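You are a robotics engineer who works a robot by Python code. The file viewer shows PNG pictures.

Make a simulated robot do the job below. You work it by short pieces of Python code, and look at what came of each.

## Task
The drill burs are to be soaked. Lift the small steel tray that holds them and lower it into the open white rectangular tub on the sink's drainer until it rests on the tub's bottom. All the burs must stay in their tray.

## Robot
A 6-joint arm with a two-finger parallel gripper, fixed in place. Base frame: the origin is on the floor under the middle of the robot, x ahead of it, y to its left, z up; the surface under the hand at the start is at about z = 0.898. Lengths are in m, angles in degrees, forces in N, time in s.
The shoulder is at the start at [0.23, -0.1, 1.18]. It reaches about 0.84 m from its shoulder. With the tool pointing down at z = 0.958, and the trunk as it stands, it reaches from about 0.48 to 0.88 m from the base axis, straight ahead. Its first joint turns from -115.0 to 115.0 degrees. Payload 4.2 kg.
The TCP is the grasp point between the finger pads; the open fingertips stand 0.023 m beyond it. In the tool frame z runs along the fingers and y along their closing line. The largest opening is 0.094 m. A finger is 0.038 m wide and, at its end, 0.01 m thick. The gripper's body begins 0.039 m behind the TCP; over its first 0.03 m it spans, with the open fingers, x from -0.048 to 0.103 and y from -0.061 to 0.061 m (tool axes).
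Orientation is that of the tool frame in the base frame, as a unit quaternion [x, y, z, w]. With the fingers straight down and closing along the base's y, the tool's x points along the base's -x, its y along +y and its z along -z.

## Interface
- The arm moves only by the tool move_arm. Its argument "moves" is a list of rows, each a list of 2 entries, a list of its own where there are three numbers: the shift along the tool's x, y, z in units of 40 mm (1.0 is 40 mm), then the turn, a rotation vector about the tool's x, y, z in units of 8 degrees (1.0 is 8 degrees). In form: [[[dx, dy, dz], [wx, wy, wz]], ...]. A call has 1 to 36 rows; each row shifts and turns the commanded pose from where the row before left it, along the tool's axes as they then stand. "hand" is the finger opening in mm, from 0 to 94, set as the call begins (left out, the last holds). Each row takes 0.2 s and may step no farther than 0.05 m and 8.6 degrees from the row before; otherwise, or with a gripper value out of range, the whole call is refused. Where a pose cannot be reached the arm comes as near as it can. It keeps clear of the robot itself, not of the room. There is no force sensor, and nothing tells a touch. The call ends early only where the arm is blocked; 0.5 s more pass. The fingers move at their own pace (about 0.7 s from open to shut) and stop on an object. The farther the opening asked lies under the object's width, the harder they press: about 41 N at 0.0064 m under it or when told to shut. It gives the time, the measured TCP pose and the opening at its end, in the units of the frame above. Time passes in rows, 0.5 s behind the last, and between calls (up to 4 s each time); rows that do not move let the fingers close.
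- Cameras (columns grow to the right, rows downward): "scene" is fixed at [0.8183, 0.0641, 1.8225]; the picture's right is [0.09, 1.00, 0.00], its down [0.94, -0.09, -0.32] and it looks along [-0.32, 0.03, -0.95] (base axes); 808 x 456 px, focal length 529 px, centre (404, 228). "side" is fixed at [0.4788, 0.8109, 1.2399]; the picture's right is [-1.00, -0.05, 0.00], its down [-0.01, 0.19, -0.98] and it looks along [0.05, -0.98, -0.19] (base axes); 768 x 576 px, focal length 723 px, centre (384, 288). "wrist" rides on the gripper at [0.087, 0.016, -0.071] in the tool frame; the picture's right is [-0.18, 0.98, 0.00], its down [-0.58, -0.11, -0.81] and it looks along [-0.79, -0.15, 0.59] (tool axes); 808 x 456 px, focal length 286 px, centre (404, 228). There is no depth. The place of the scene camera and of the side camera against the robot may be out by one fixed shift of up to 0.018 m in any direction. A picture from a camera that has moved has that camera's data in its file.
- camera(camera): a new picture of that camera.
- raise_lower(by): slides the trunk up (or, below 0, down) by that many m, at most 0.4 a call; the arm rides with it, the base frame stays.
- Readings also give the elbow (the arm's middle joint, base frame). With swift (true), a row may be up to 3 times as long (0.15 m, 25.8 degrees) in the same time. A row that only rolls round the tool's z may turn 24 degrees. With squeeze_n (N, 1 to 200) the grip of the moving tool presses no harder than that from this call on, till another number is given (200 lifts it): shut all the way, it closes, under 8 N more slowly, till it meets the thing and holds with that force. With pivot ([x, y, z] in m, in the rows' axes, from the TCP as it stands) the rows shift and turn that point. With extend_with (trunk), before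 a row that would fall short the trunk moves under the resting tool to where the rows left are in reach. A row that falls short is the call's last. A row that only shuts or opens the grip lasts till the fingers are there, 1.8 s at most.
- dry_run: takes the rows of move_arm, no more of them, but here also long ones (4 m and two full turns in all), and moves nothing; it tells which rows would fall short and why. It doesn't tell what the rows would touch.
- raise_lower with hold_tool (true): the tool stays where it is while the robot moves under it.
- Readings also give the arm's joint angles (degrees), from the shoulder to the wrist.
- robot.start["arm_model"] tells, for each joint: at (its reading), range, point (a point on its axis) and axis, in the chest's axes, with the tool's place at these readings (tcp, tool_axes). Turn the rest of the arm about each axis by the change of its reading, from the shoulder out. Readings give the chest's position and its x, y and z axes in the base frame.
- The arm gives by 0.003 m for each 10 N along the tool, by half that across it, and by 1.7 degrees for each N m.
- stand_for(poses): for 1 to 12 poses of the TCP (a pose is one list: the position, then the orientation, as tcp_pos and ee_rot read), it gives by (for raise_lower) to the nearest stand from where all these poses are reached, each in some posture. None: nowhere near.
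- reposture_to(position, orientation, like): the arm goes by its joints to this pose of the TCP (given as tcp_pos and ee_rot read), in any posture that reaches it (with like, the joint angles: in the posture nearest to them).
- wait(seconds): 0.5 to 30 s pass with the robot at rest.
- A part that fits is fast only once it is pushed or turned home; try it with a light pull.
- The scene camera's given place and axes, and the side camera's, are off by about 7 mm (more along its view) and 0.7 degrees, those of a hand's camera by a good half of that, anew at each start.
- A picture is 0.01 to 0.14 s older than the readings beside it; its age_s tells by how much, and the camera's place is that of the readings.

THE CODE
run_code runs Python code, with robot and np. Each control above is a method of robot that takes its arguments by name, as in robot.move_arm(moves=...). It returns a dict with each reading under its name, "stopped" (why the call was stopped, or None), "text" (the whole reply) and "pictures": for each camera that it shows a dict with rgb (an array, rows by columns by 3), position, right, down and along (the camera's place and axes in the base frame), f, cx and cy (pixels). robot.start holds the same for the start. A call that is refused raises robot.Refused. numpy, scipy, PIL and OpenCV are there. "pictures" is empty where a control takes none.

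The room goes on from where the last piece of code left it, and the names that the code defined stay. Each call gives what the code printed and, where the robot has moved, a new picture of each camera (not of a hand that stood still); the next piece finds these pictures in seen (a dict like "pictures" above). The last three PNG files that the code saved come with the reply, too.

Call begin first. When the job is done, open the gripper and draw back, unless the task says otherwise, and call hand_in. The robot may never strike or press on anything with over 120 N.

Request:
begin()

```text
The code runs in /workdir/runs/start0.
t: 0.0
tcp_pos: [0.5956, -0.0944, 1.3175]
ee_rot: [0.0, 1.0, 0.0, 0.0]
gripper_width: 0.0938
joint angles: [-0.9, 3.1, 0.0, 99.8, 0.0, 77.2, 0.9]
elbow: [0.2834, -0.1, 1.5282]
trunk travel left (down, up): [-0.775, 0.215]
chest position: [0.2288, 0.0002, 1.1789]
chest axes: [[1.0, 0.0, 0.0], [0.0, 1.0, 0.0001], [0.0, -0.0001, 1.0]]
at 0 s; pictures: scene, wrist, side
```

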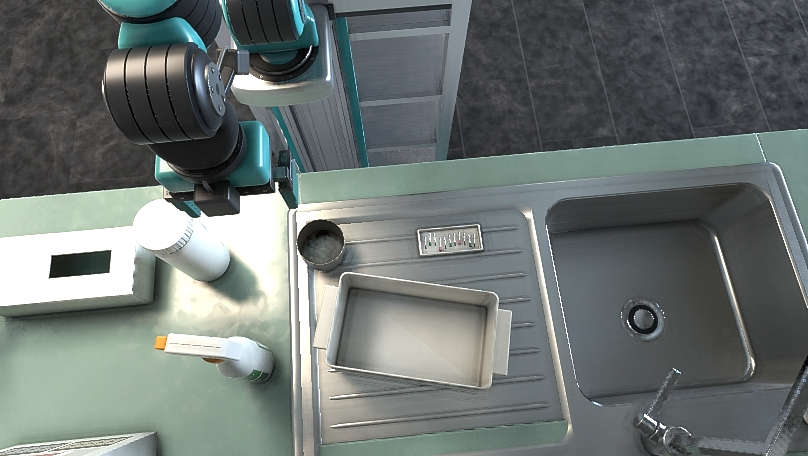

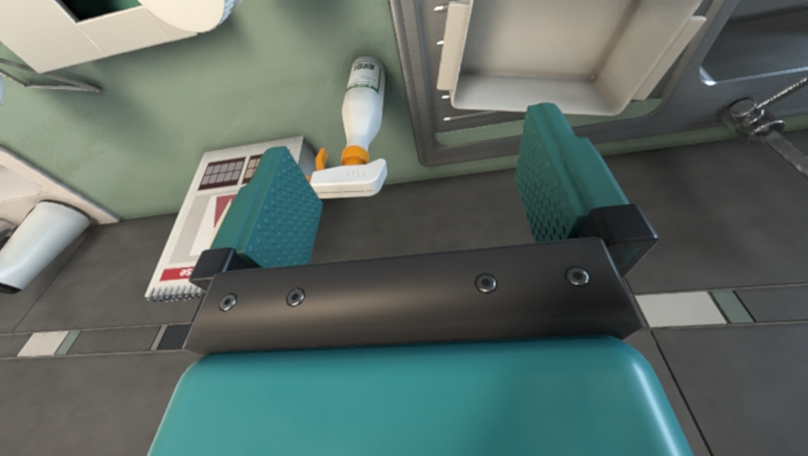

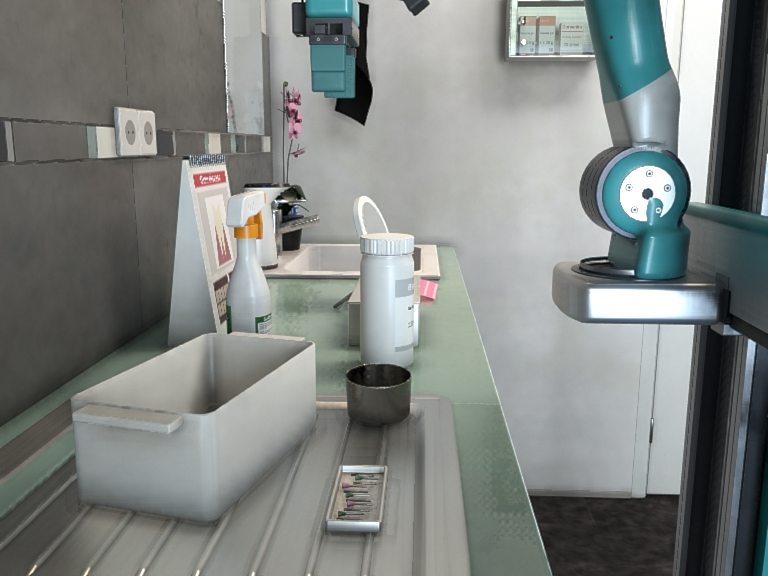

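```python
from PIL import Image
import cv2
print(robot.start.keys())
print(robot.start['arm_model'])
print(robot.start['text'])
P=robot.start['pictures']
for k,v in P.items():
    print(k,{a:b for a,b in v.items() if a!='rgb'})
def crop(pic,x0,y0,x1,y1,s,name):
    im=Image.fromarray(pic['rgb'][y0:y1,x0:x1]).resize(((x1-x0)*s,(y1-y0)*s),Image.BICUBIC); im.save(name)
crop(P['scene'],400,205,500,275,10,'a.png')
crop(P['side'],300,440,420,550,8,'b.png')
crop(P['scene'],290,200,550,420,4,'c.png')
```

```text
dict_keys(['stopped', 'text', 't', 'tcp_pos', 'ee_rot', 'gripper_width', 'joint angles', 'elbow', 'trunk travel left (down, up)', 'chest position', 'chest axes', 'pictures', 'arm_model'])
{'at': [-0.87, 3.06, 0.0, 99.77, 0.0, 77.17, 0.87], 'range': [[-112.0, 112.0], [-18.0, 155.0], [0.0, 0.0], [2.0, 147.0], [-84.0, 84.0], [-115.0, 115.0], [-172.0, 172.0]], 'point': [[-0.0001, -0.0999, -0.0999], [-0.0001, -0.0999, 0.0001], [0.0055, -0.0998, 0.1049], [0.055, -0.0991, 0.3474], [0.2914, -0.0955, 0.3311], [0.3656, -0.0944, 0.3142], [0.3656, -0.0944, 0.2442]], 'axis': [[0.0, -0.0001, -1.0], [-0.0152, 0.9999, -0.0001], [0.0, 0.0, 0.0], [-0.0152, 0.9999, -0.0001], [-0.2219, -0.0034, -0.9751], [-0.0152, 0.9999, -0.0001], [0.0001, -0.0001, -1.0]], 'slides': [False, False, False, False, False, False, False], 'tcp': [0.3656, -0.0944, 0.1372], 'tool_axes': [[-1.0, -0.0001, -0.0001], [-0.0001, 1.0, -0.0001], [0.0001, -0.0001, -1.0]]}
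t: 0.0
tcp_pos: [0.5956, -0.0944, 1.3175]
ee_rot: [0.0, 1.0, 0.0, 0.0]
gripper_width: 0.0938
joint angles: [-0.9, 3.1, 0.0, 99.8, 0.0, 77.2, 0.9]
elbow: [0.2834, -0.1, 1.5282]
trunk travel left (down, up): [-0.775, 0.215]
chest position: [0.2288, 0.0002, 1.1789]
chest axes: [[1.0, 0.0, 0.0], [0.0, 1.0, 0.0001], [0.0, -0.0001, 1.0]]
scene {'position': array([0.8183, 0.0641, 1.8225]), 'right': array([0.0903, 0.9959, 0.    ]), 'down': array([ 0.9444, -0.0856, -0.3174]), 'along': array([-0.3161,  0.0287, -0.9483]), 'f': 528.8, 'cx': 404.0, 'cy': 228.0, 'age_s': 0.063}
wrist {'position': array([ 0.5099, -0.0786,  1.3891]), 'right': array([ 0.1846,  0.9828, -0.0011]), 'down': array([ 0.5814, -0.1082,  0.8064]), 'along': array([ 0.7924, -0.1495, -0.5914]), 'f': 285.5, 'cx': 404.0, 'cy': 228.0, 'age_s': 0.017}
side {'position': array([0.4788, 0.8109, 1.2399]), 'right': array([-0.9986, -0.053 ,  0.    ]), 'down': array([-0.0102,  0.1914, -0.9815]), 'along': array([ 0.052 , -0.9801, -0.1916]), 'f': 722.8, 'cx': 384.0, 'cy': 288.0, 'age_s': 0.056}
at 0 s; pictures: a.png, b.png, c.png
```

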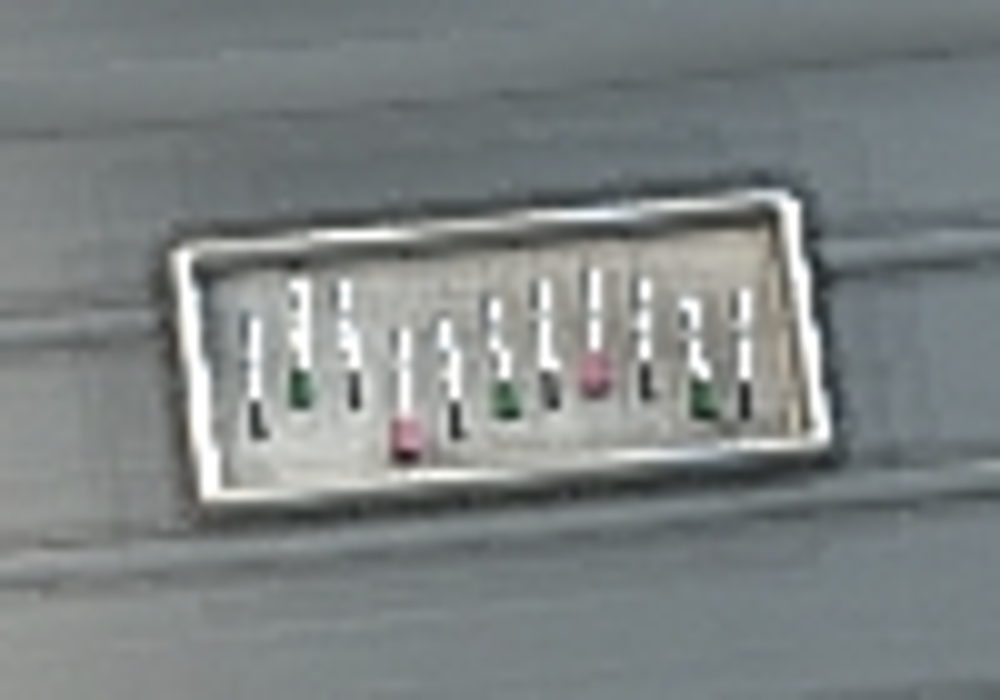

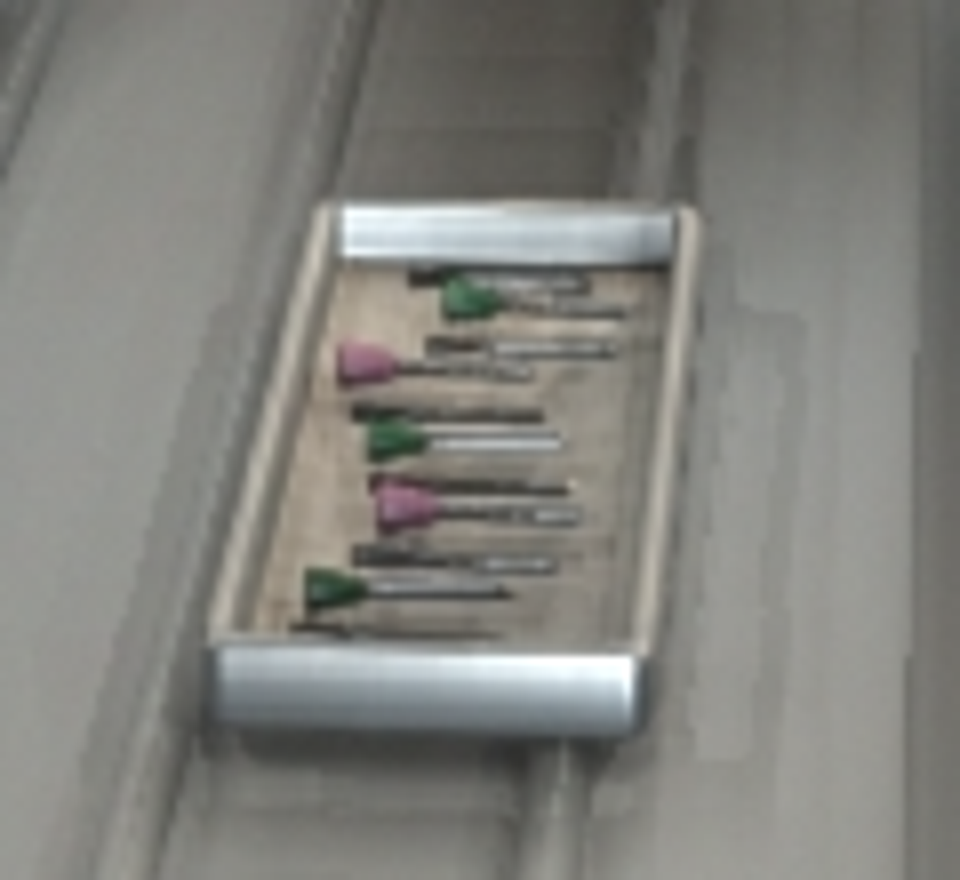

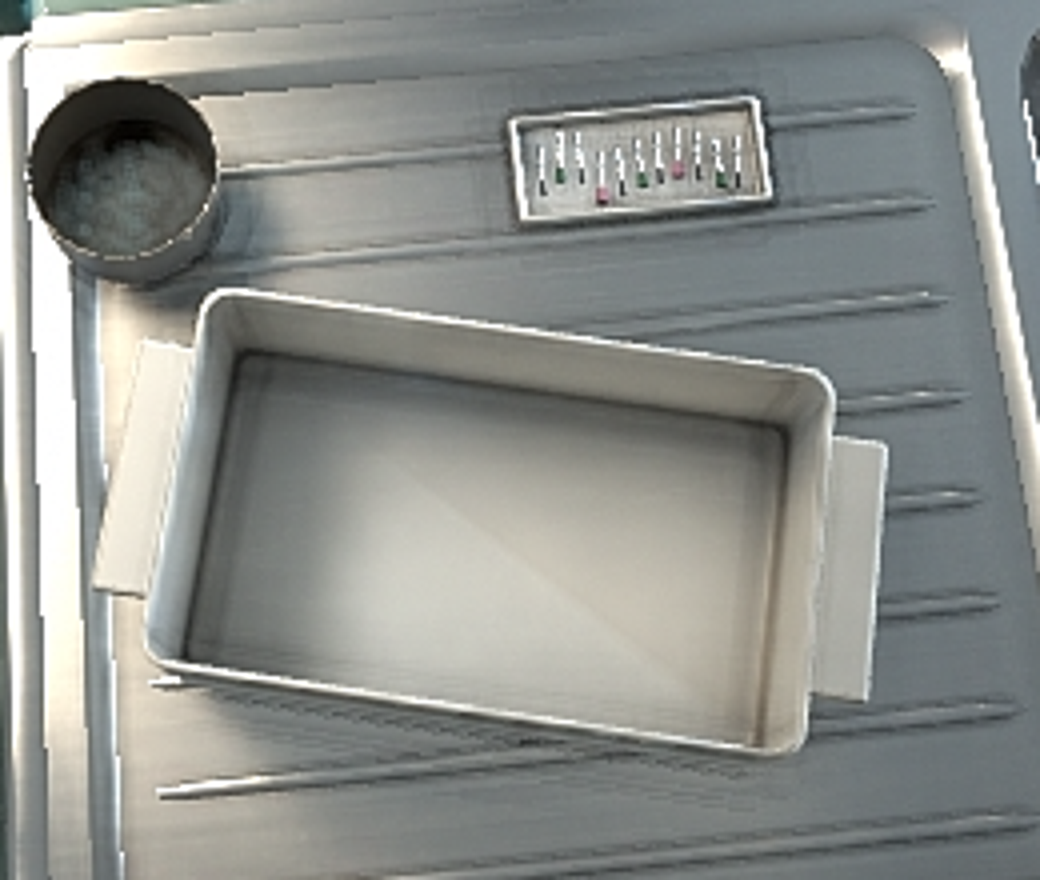

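```python
def ray(pic,u,v):
    d=pic['along']+pic['right']*(u-pic['cx'])/pic['f']+pic['down']*(v-pic['cy'])/pic['f']
    return np.array(pic['position']),d/np.linalg.norm(d)
def tri(obs):
    A=np.zeros((3,3));b=np.zeros(3);rs=[]
    for pic,u,v in obs:
        o,d=ray(pic,u,v);M=np.eye(3)-np.outer(d,d);A+=M;b+=M@o;rs.append((o,M))
    p=np.linalg.solve(A,b)
    return p,[round(float(np.linalg.norm(M@(p-o))),4) for o,M in rs]
def onz(pic,u,v,z):
    o,d=ray(pic,u,v);return o+d*(z-o[2])/d[2]
def proj(pic,p):
    q=np.array(p)-pic['position'];z=q@pic['along']
    return np.array([pic['cx']+pic['f']*(q@pic['right'])/z,pic['cy']+pic['f']*(q@pic['down'])/z])
np.set_printoptions(precision=4,suppress=True)
S,D=P['scene'],P['side']
for a,b in [((418,230),(386.5,465.8)),((479.2,224.5),(380.5,521)),((482.3,248.8),(326.8,520.6)),((420.8,254.7),(340.6,465.6))]:
    print(tri([(S,*a),(D,*b)]))
print('tub')
for a,b in [((342,273),(315,342)),((497,293),(213,416)),((490,387),(72,398)),((327,365),(208,333))]:
    print(tri([(S,*a),(D,*b)]))
crop(P['side'],50,310,430,560,3,'b.png')
```

```text
(array([0.5174, 0.1156, 0.9156]), [0.0045, 0.0045])
(array([0.517 , 0.2273, 0.9153]), [0.0044, 0.0044])
(array([0.5638, 0.2267, 0.9144]), [0.0035, 0.0035])
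(array([0.5644, 0.116 , 0.9151]), [0.004, 0.004])
tub
(array([ 0.609 , -0.0163,  1.0105]), [0.0042, 0.0042])
(array([0.6631, 0.2223, 1.0087]), [0.0036, 0.0036])
(array([0.8028, 0.1912, 1.012 ]), [0.0022, 0.0022])
(array([ 0.7476, -0.0463,  1.0122]), [0.0044, 0.0044])
at 0 s; pictures: b.png
```

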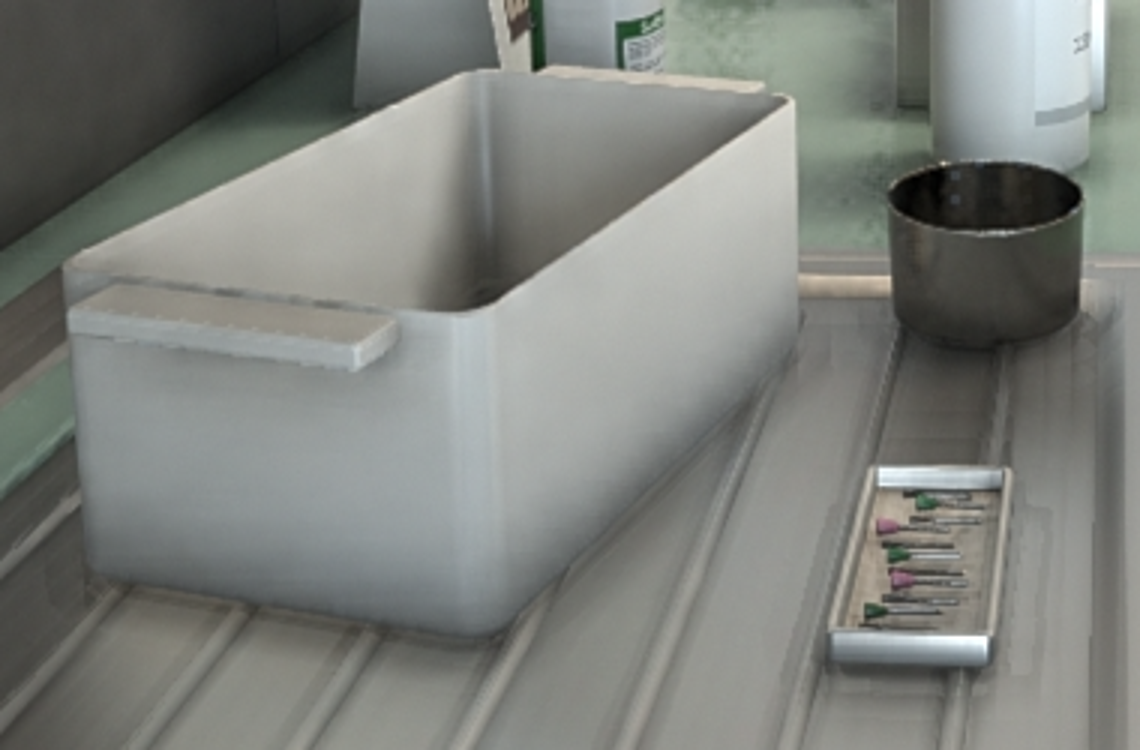

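```python
from scipy.spatial.transform import Rotation as Rot, Slerp
last=robot.start
def pose(r=None):
    r=r or last
    return np.array(r['tcp_pos'],float),Rot.from_quat(r['ee_rot'])
def Rdown(xdir_deg):
    a=np.radians(xdir_deg); x=np.array([np.cos(a),np.sin(a),0]); z=np.array([0,0,-1.]); y=np.cross(z,x)
    return Rot.from_matrix(np.c_[x,y,z])
def rows_to(p0,R0,p1,R1,step=0.03,ang=6,smooth=True,nmin=1):
    d=np.linalg.norm(p1-p0); a=np.degrees((R0.inv()*R1).magnitude())
    k=1.55 if smooth else 1
    n=max(nmin,int(np.ceil(k*d/step)),int(np.ceil(k*a/ang)))
    s=np.linspace(0,1,n+1)
    if smooth: s=3*s**2-2*s**3
    sl=Slerp([0,1],Rot.concatenate([R0,R1])); rows=[]
    for i in range(n):
        Ra,Rb=sl(s[i]),sl(s[i+1])
        dp=Ra.inv().apply((p1-p0)*(s[i+1]-s[i]))/0.04
        w=np.degrees((Ra.inv()*Rb).as_rotvec())/8
        rows.append([dp.tolist(),w.tolist()])
    return rows
def show(r):
    print({k:r[k] for k in ['t','tcp_pos','ee_rot','gripper_width','joint angles','stopped','chest position'] if k in r})
cmd=[np.array(robot.start['tcp_pos'],float),Rot.from_quat(robot.start['ee_rot'])]
def go(p1,R1=None,step=0.03,ang=6,hand=None,smooth=True,nmin=1,**kw):
    global last
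    p0,R0=cmd
    R1=R0 if R1 is None else R1; p1=np.array(p1,float)
    rows=rows_to(p0,R0,p1,R1,step,ang,smooth,nmin)
    assert len(rows)<=36,len(rows)
    if hand is not None: kw['hand']=hand
    last=robot.move_arm(moves=rows,**kw)
    cmd[0],cmd[1]=p1,R1
    show(last)
    p,R=pose(); print(' err mm',(p-p1)*1000,'deg',np.degrees((R*R1.inv()).as_rotvec()))
    return last
for yaw in (-90,90):
    print(robot.dry_run(moves=rows_to(*cmd,np.array([0.54,0.17,1.15]),Rdown(yaw)))['text'])
    print(robot.stand_for(poses=[[0.54,0.17,0.92]+Rdown(yaw).as_quat().tolist(),[0.705,0.09,0.92]+Rdown(yaw-12).as_quat().tolist(),[0.54,0.17,1.1]+Rdown(yaw).as_quat().tolist()])['text'])
```

```text
every row is in reach
by: 0.0
every row is in reach
by: 0.0
at 0 s; pictures: scene, wrist, side
```

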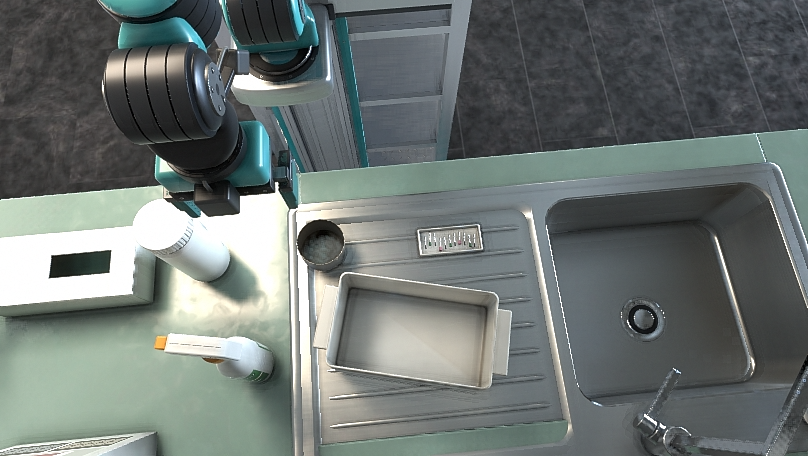

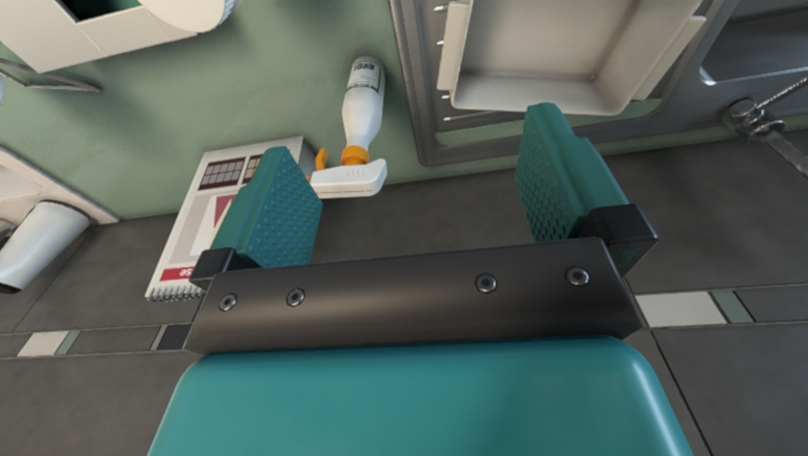

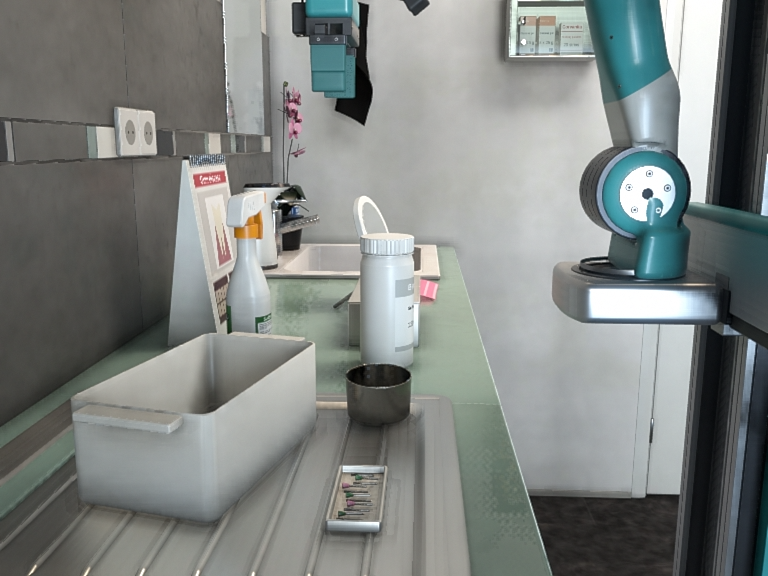

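```python
go([0.54,0.17,1.28],Rdown(-90),step=0.035,ang=7)
go([0.54,0.17,1.10])
```

```text
{'t': 4.3, 'tcp_pos': [0.5406, 0.1695, 1.2792], 'ee_rot': [-0.707, 0.708, 0.0, 0.001], 'gripper_width': 0.0938, 'joint angles': [-40.9, 11.1, 0.0, 96.7, -0.3, 72.1, -48.8], 'stopped': None, 'chest position': [0.2288, 0.0004, 1.1789]}
 err mm [ 0.6 -0.5 -0.8] deg [ 0.081 -0.081 -0.081]
{'t': 6.7, 'tcp_pos': [0.5397, 0.1679, 1.0985], 'ee_rot': [-0.706, 0.708, 0.001, 0.002], 'gripper_width': 0.0938, 'joint angles': [-40.9, 24.1, 0.0, 114.2, -0.2, 41.5, -48.9], 'stopped': None, 'chest position': [0.2288, 0.0003, 1.1789]}
 err mm [-0.3 -2.1 -1.5] deg [ 0.2431 -0.081  -0.1621]
at 7 s; pictures: scene, wrist, side
```

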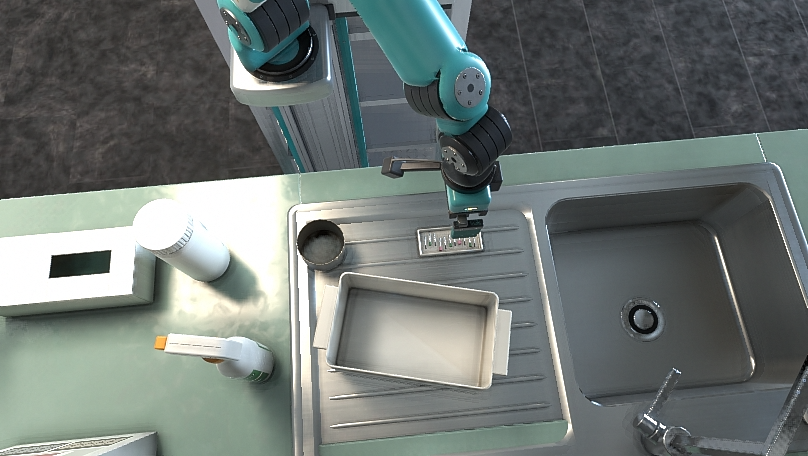

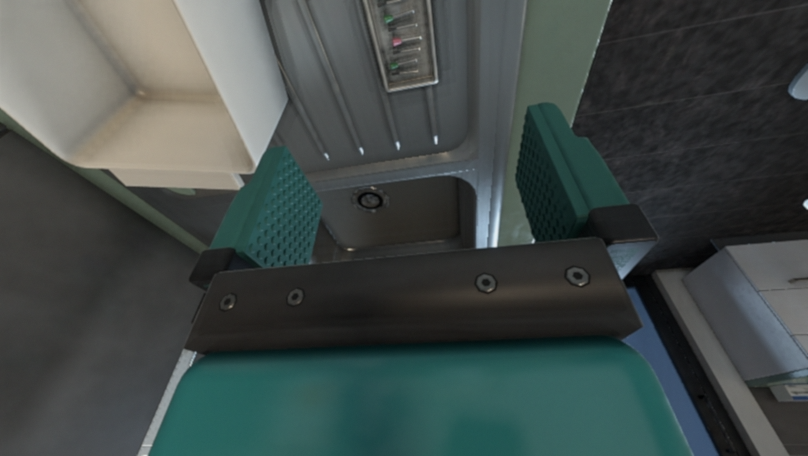

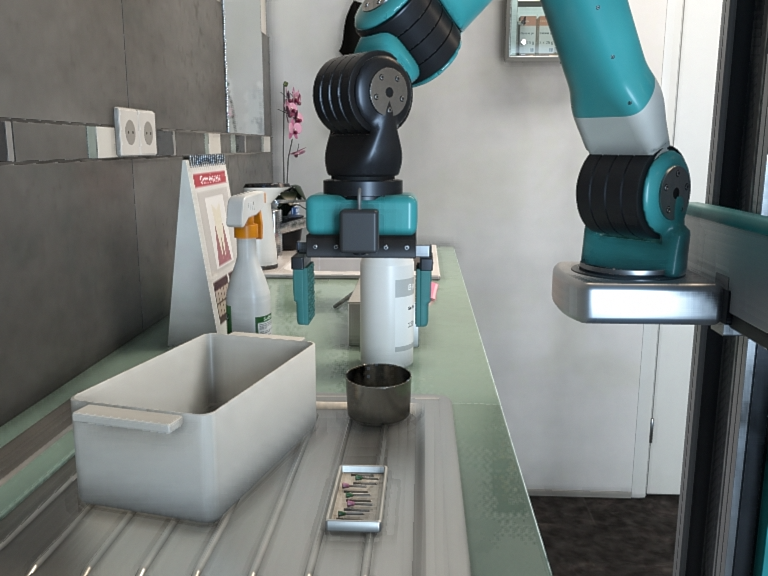

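```python
from PIL import ImageDraw
def overlay(pic,pts,box,s,name,lines=()):
    x0,y0,x1,y1=box
    im=Image.fromarray(pic['rgb'][y0:y1,x0:x1]).resize(((x1-x0)*s,(y1-y0)*s),Image.BICUBIC);d=ImageDraw.Draw(im)
    f=lambda p:tuple((proj(pic,p)-[x0,y0])*s)
    for p in pts:
        u,v=f(p); d.ellipse([u-3,v-3,u+3,v+3],outline='red',width=2)
    for L in lines:
        d.line([f(p) for p in L],fill='yellow',width=1)
    im.save(name)
def tips(r=None):
    r=r or last
    p,R=pose(r);w=r['gripper_width']/2
    return [p+R.apply([x,sy*(w+t),0.023]) for sy in(-1,1) for x in(-.019,.019) for t in (0,0.01)]
last=robot.wait(seconds=0.5);show(last)
h1={k:robot.camera(camera=k)['pictures'][k] for k in('scene','side','wrist')}
overlay(h1['side'],tips(),(280,170,450,340),6,'a.png')
overlay(h1['scene'],tips(),(370,130,520,270),7,'b.png')
overlay(h1['wrist'],tips(),(180,0,680,280),3,'c.png')
```

```text
{'t': 7.2, 'tcp_pos': [0.5397, 0.1679, 1.0989], 'ee_rot': [-0.706, 0.708, 0.001, 0.002], 'gripper_width': 0.0938, 'joint angles': [-40.9, 24.1, 0.0, 114.2, -0.2, 41.6, -48.9], 'stopped': None, 'chest position': [0.2288, 0.0003, 1.1789]}
at 7 s; pictures: scene, wrist, side, a.png, b.png, c.png
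```

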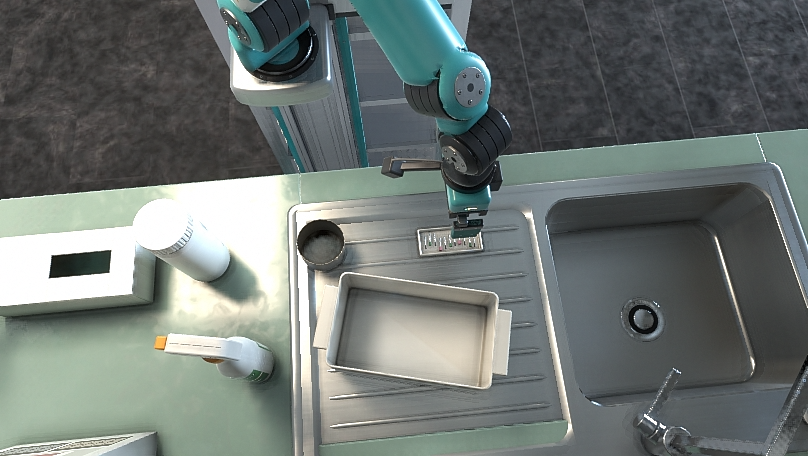

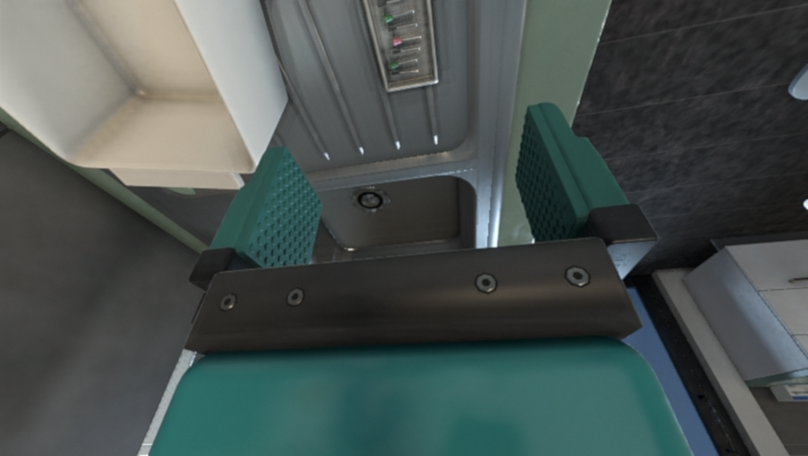

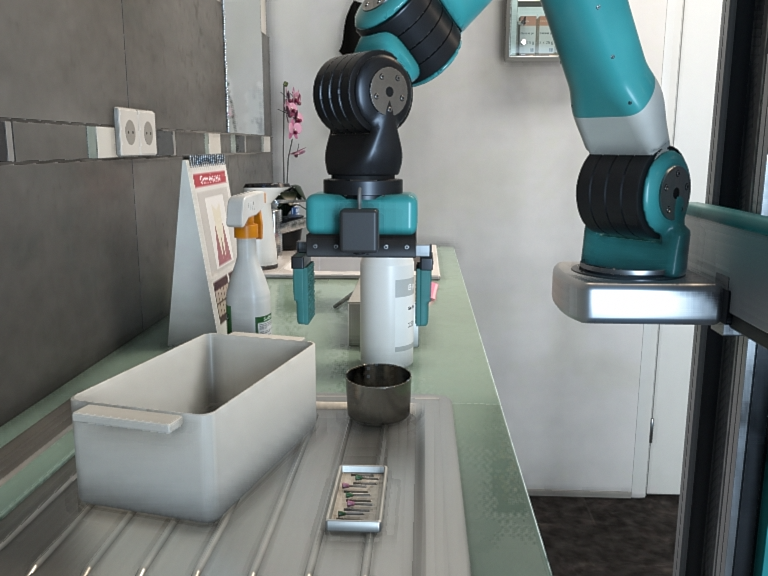

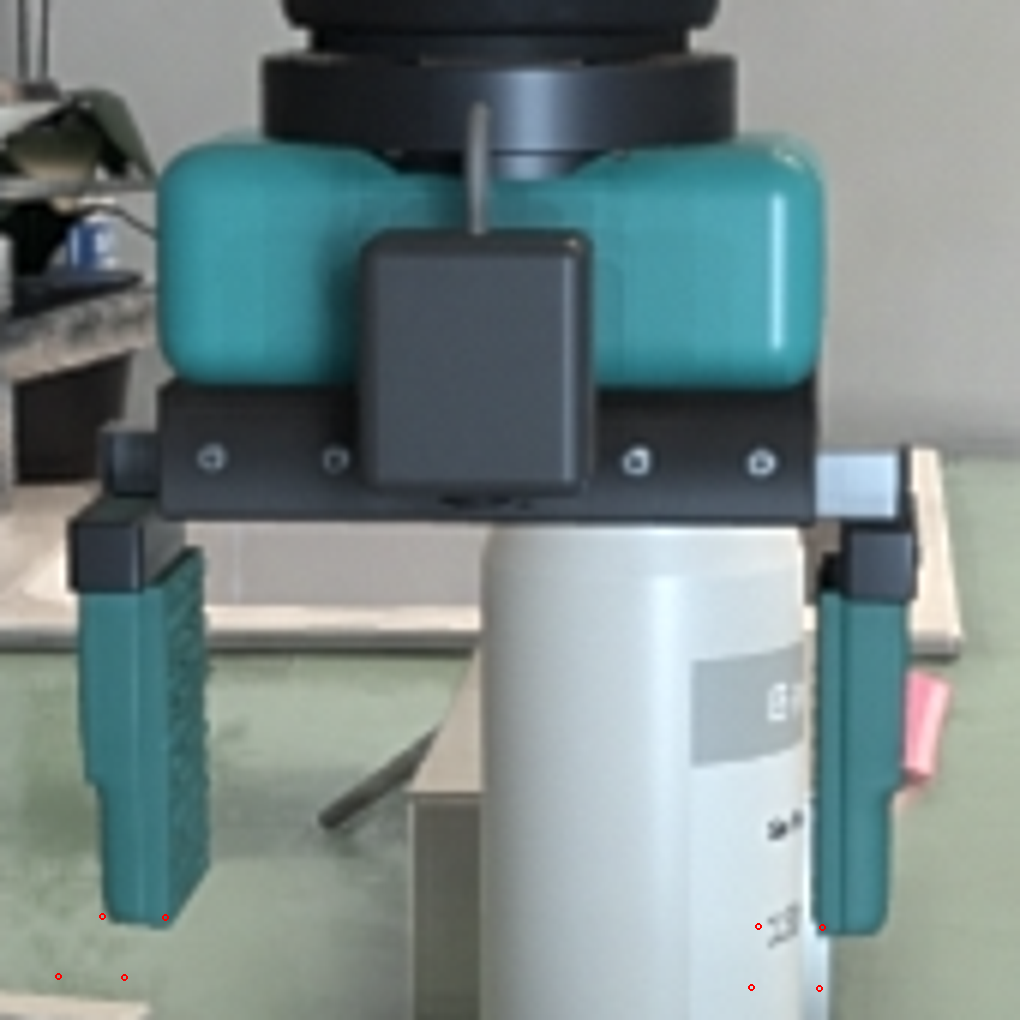

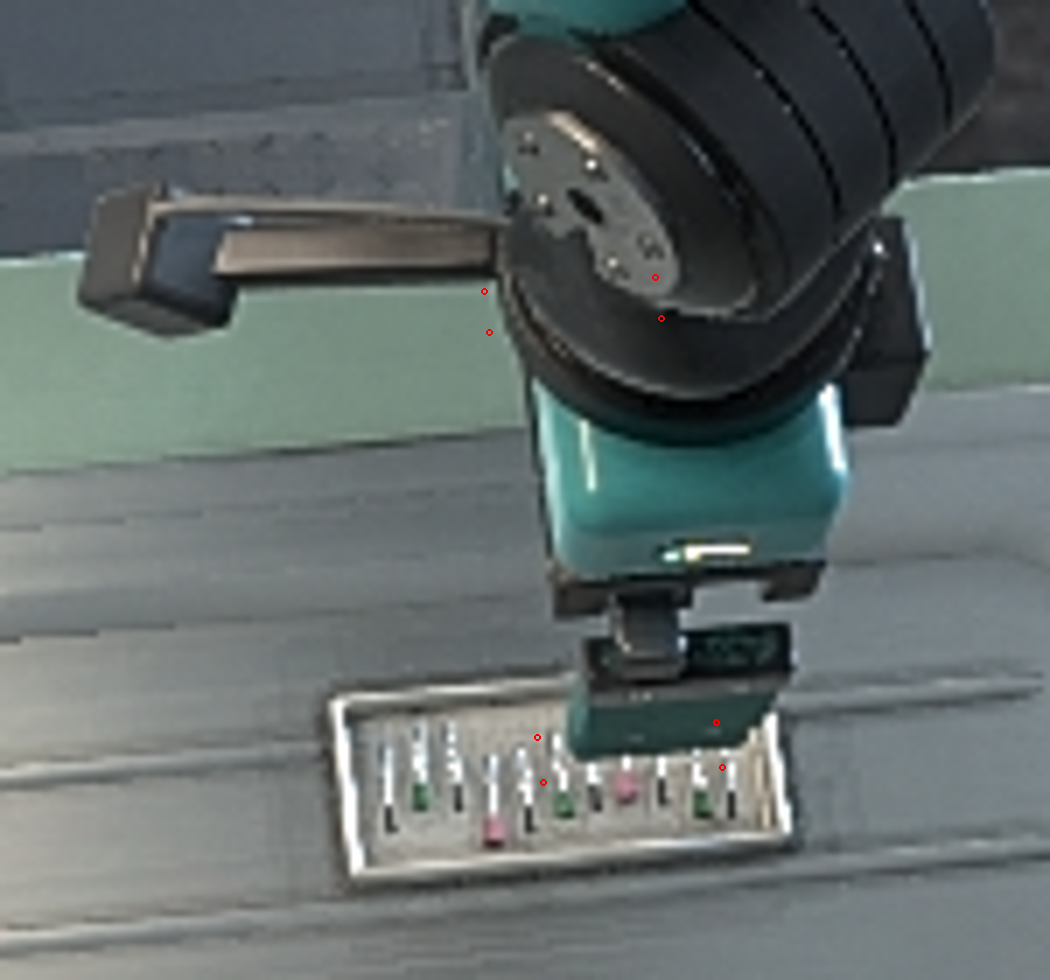

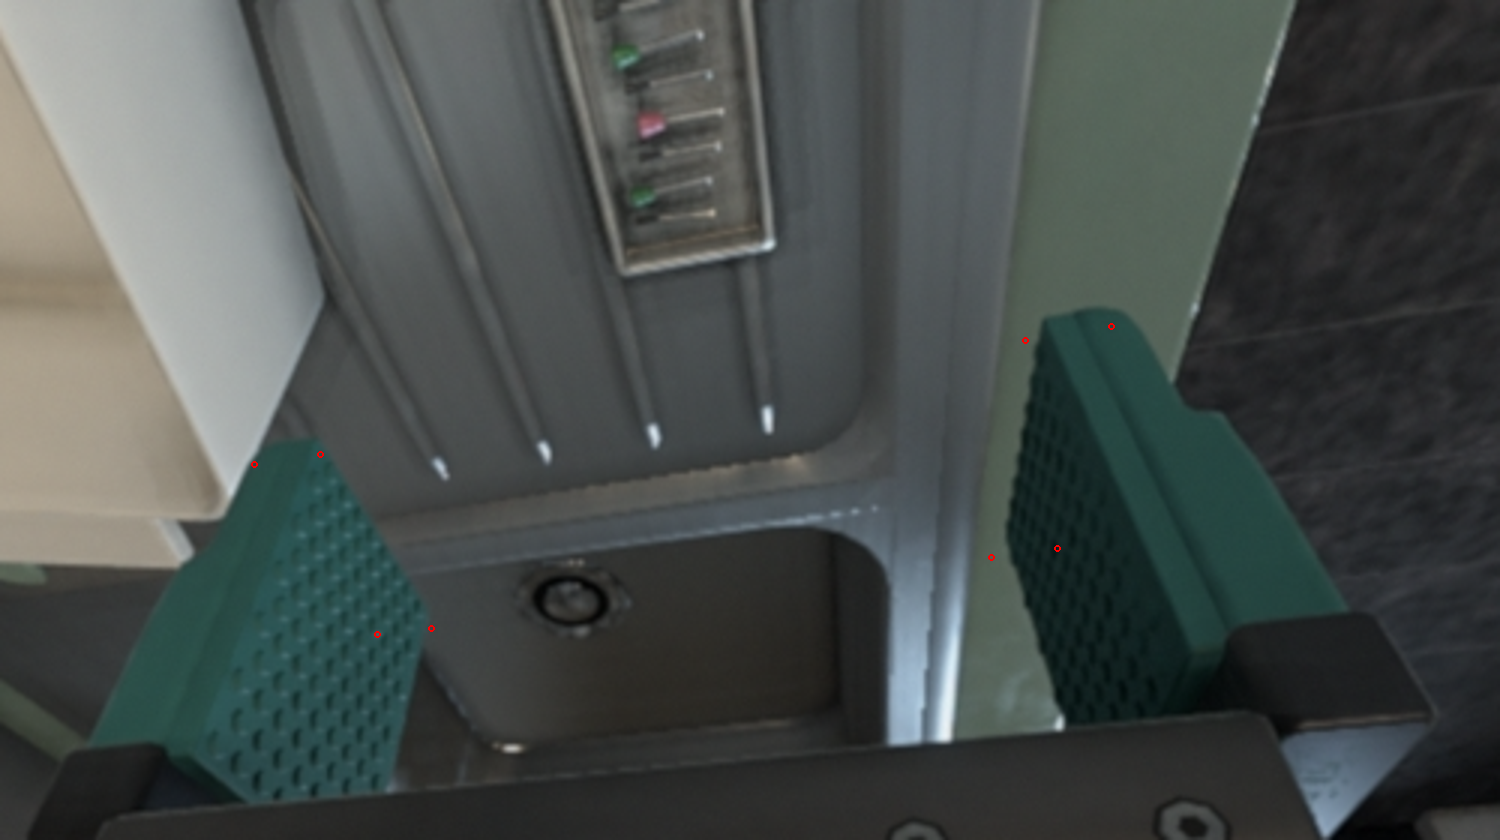

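```python
views=[]
def snap():
    global last
    last=robot.wait(seconds=0.5)
    v={k:robot.camera(camera=k)['pictures'][k] for k in('scene','side','wrist')}
    v['r']=last; views.append(v); return v
h1['r']=last; views.append(h1)
go([0.548,0.07,1.08]); v=snap(); crop(v['wrist'],0,0,808,300,2,'a.png')
go([0.548,0.12,1.0]); v=snap(); crop(v['wrist'],0,0,808,300,2,'b.png')
```

```text
{'t': 8.8, 'tcp_pos': [0.5465, 0.0697, 1.0783], 'ee_rot': [-0.706, 0.708, 0.001, 0.002], 'gripper_width': 0.0938, 'joint angles': [-28.0, 20.4, 0.0, 125.9, -0.2, 33.6, -61.8], 'stopped': None, 'chest position': [0.2288, 0.0003, 1.1789]}
 err mm [-1.5 -0.3 -1.7] deg [ 0.2431 -0.081  -0.1621]
{'t': 10.7, 'tcp_pos': [0.5474, 0.1208, 0.9987], 'ee_rot': [-0.706, 0.708, 0.0, 0.001], 'gripper_width': 0.0938, 'joint angles': [-34.7, 34.8, 0.0, 121.9, -0.1, 23.2, -55.1], 'stopped': None, 'chest position': [0.2287, 0.0003, 1.1789]}
 err mm [-0.6  0.8 -1.3] deg [ 0.081  -0.081  -0.1621]
at 11 s; pictures: scene, wrist, side, a.png, b.png
```

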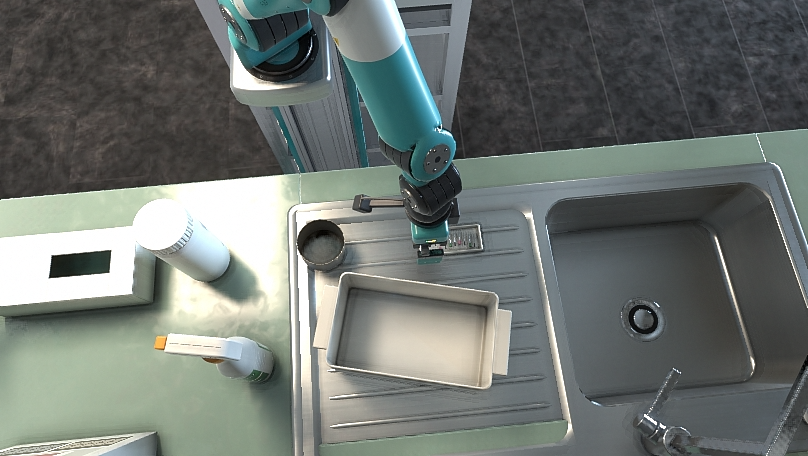

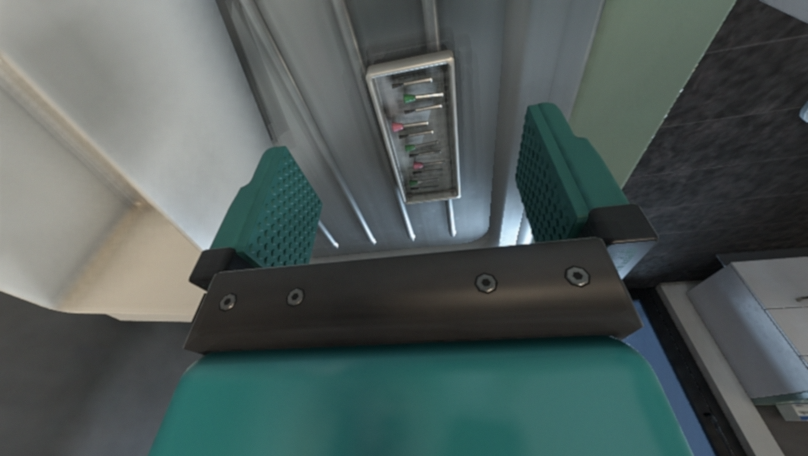

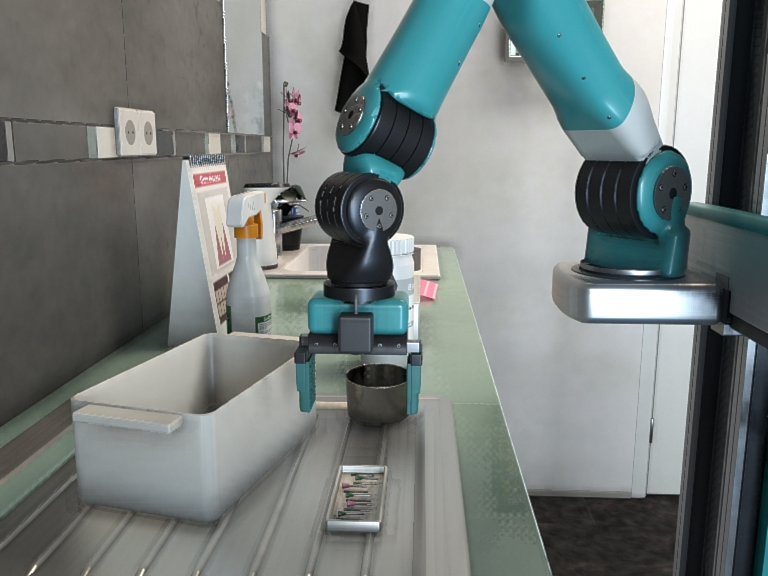

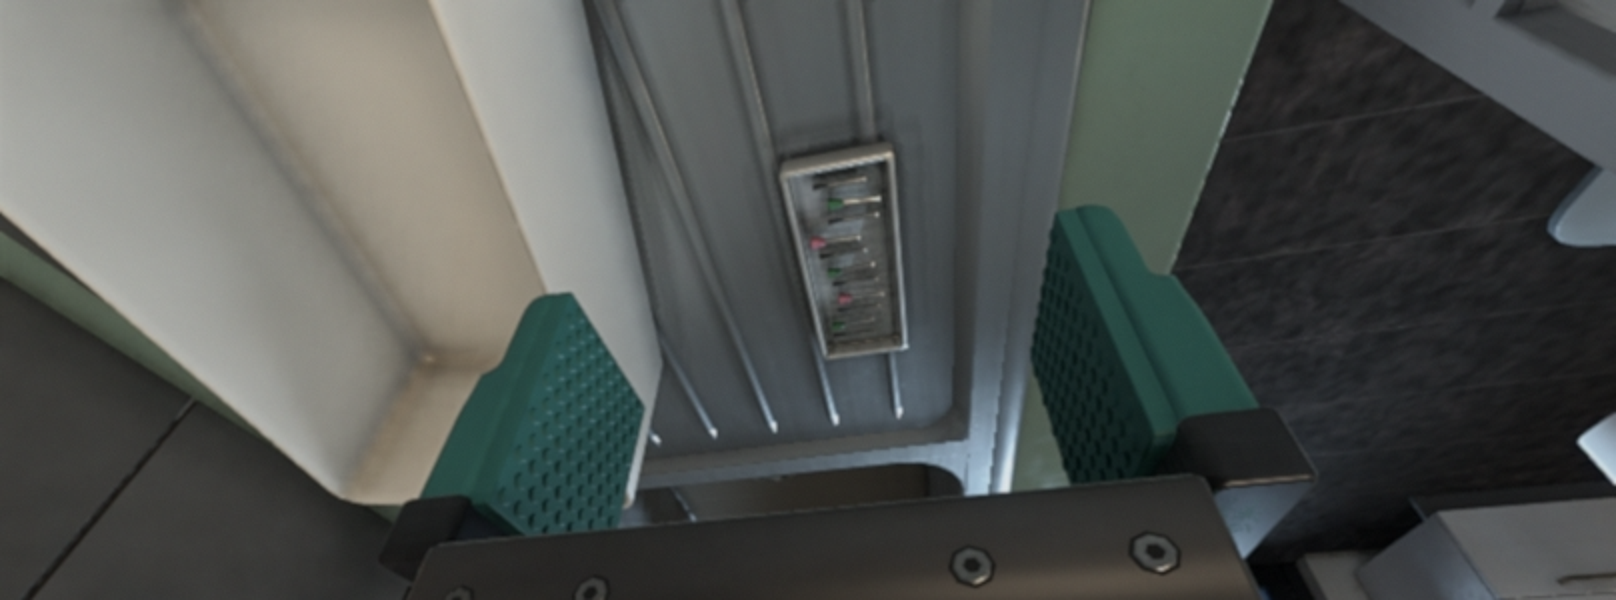

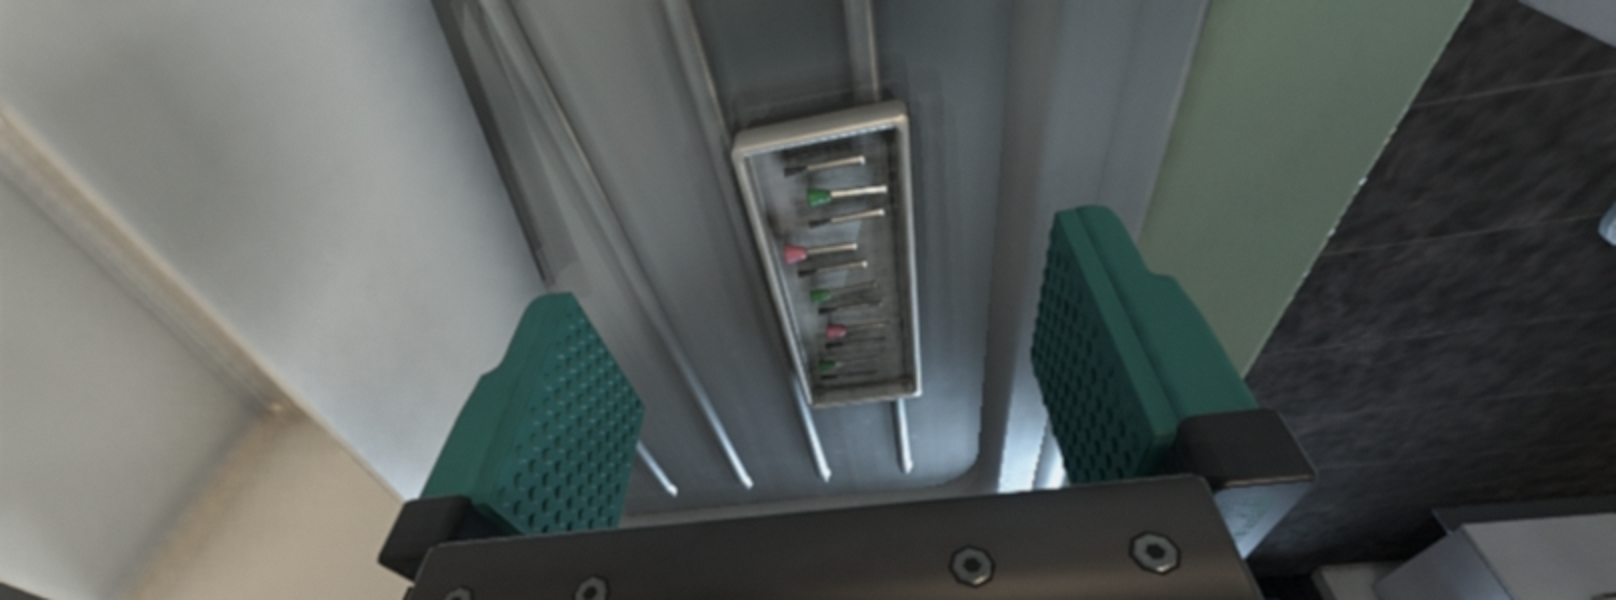

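```python
go([0.548,0.166,0.965]); v=snap()
def gridcrop(pic,x0,y0,x1,y1,s,step=10):
    im=Image.fromarray(pic['rgb'][y0:y1,x0:x1]).resize(((x1-x0)*s,(y1-y0)*s),Image.BICUBIC);return im
def row(ims,name):
    W=sum(i.width for i in ims);H=max(i.height for i in ims);o=Image.new('RGB',(W,H));x=0
    for i in ims:o.paste(i,(x,0));x+=i.width
    o.save(name)
row([gridcrop(views[1]['wrist'],360,40,480,210,5),gridcrop(views[2]['wrist'],360,40,480,210,5)],'a.png')
crop(v['wrist'],250,0,600,260,4,'b.png')
crop(v['side'],280,400,440,550,7,'c.png')
```

```text
{'t': 12.1, 'tcp_pos': [0.5472, 0.1675, 0.9634], 'ee_rot': [-0.706, 0.708, 0.0, 0.001], 'gripper_width': 0.0938, 'joint angles': [-39.9, 42.5, 0.0, 115.2, -0.1, 22.2, -49.9], 'stopped': None, 'chest position': [0.2288, 0.0002, 1.1789]}
 err mm [-0.8  1.5 -1.6] deg [ 0.081  -0.081  -0.1621]
at 13 s; pictures: scene, wrist, side, a.png, b.png, c.png
```

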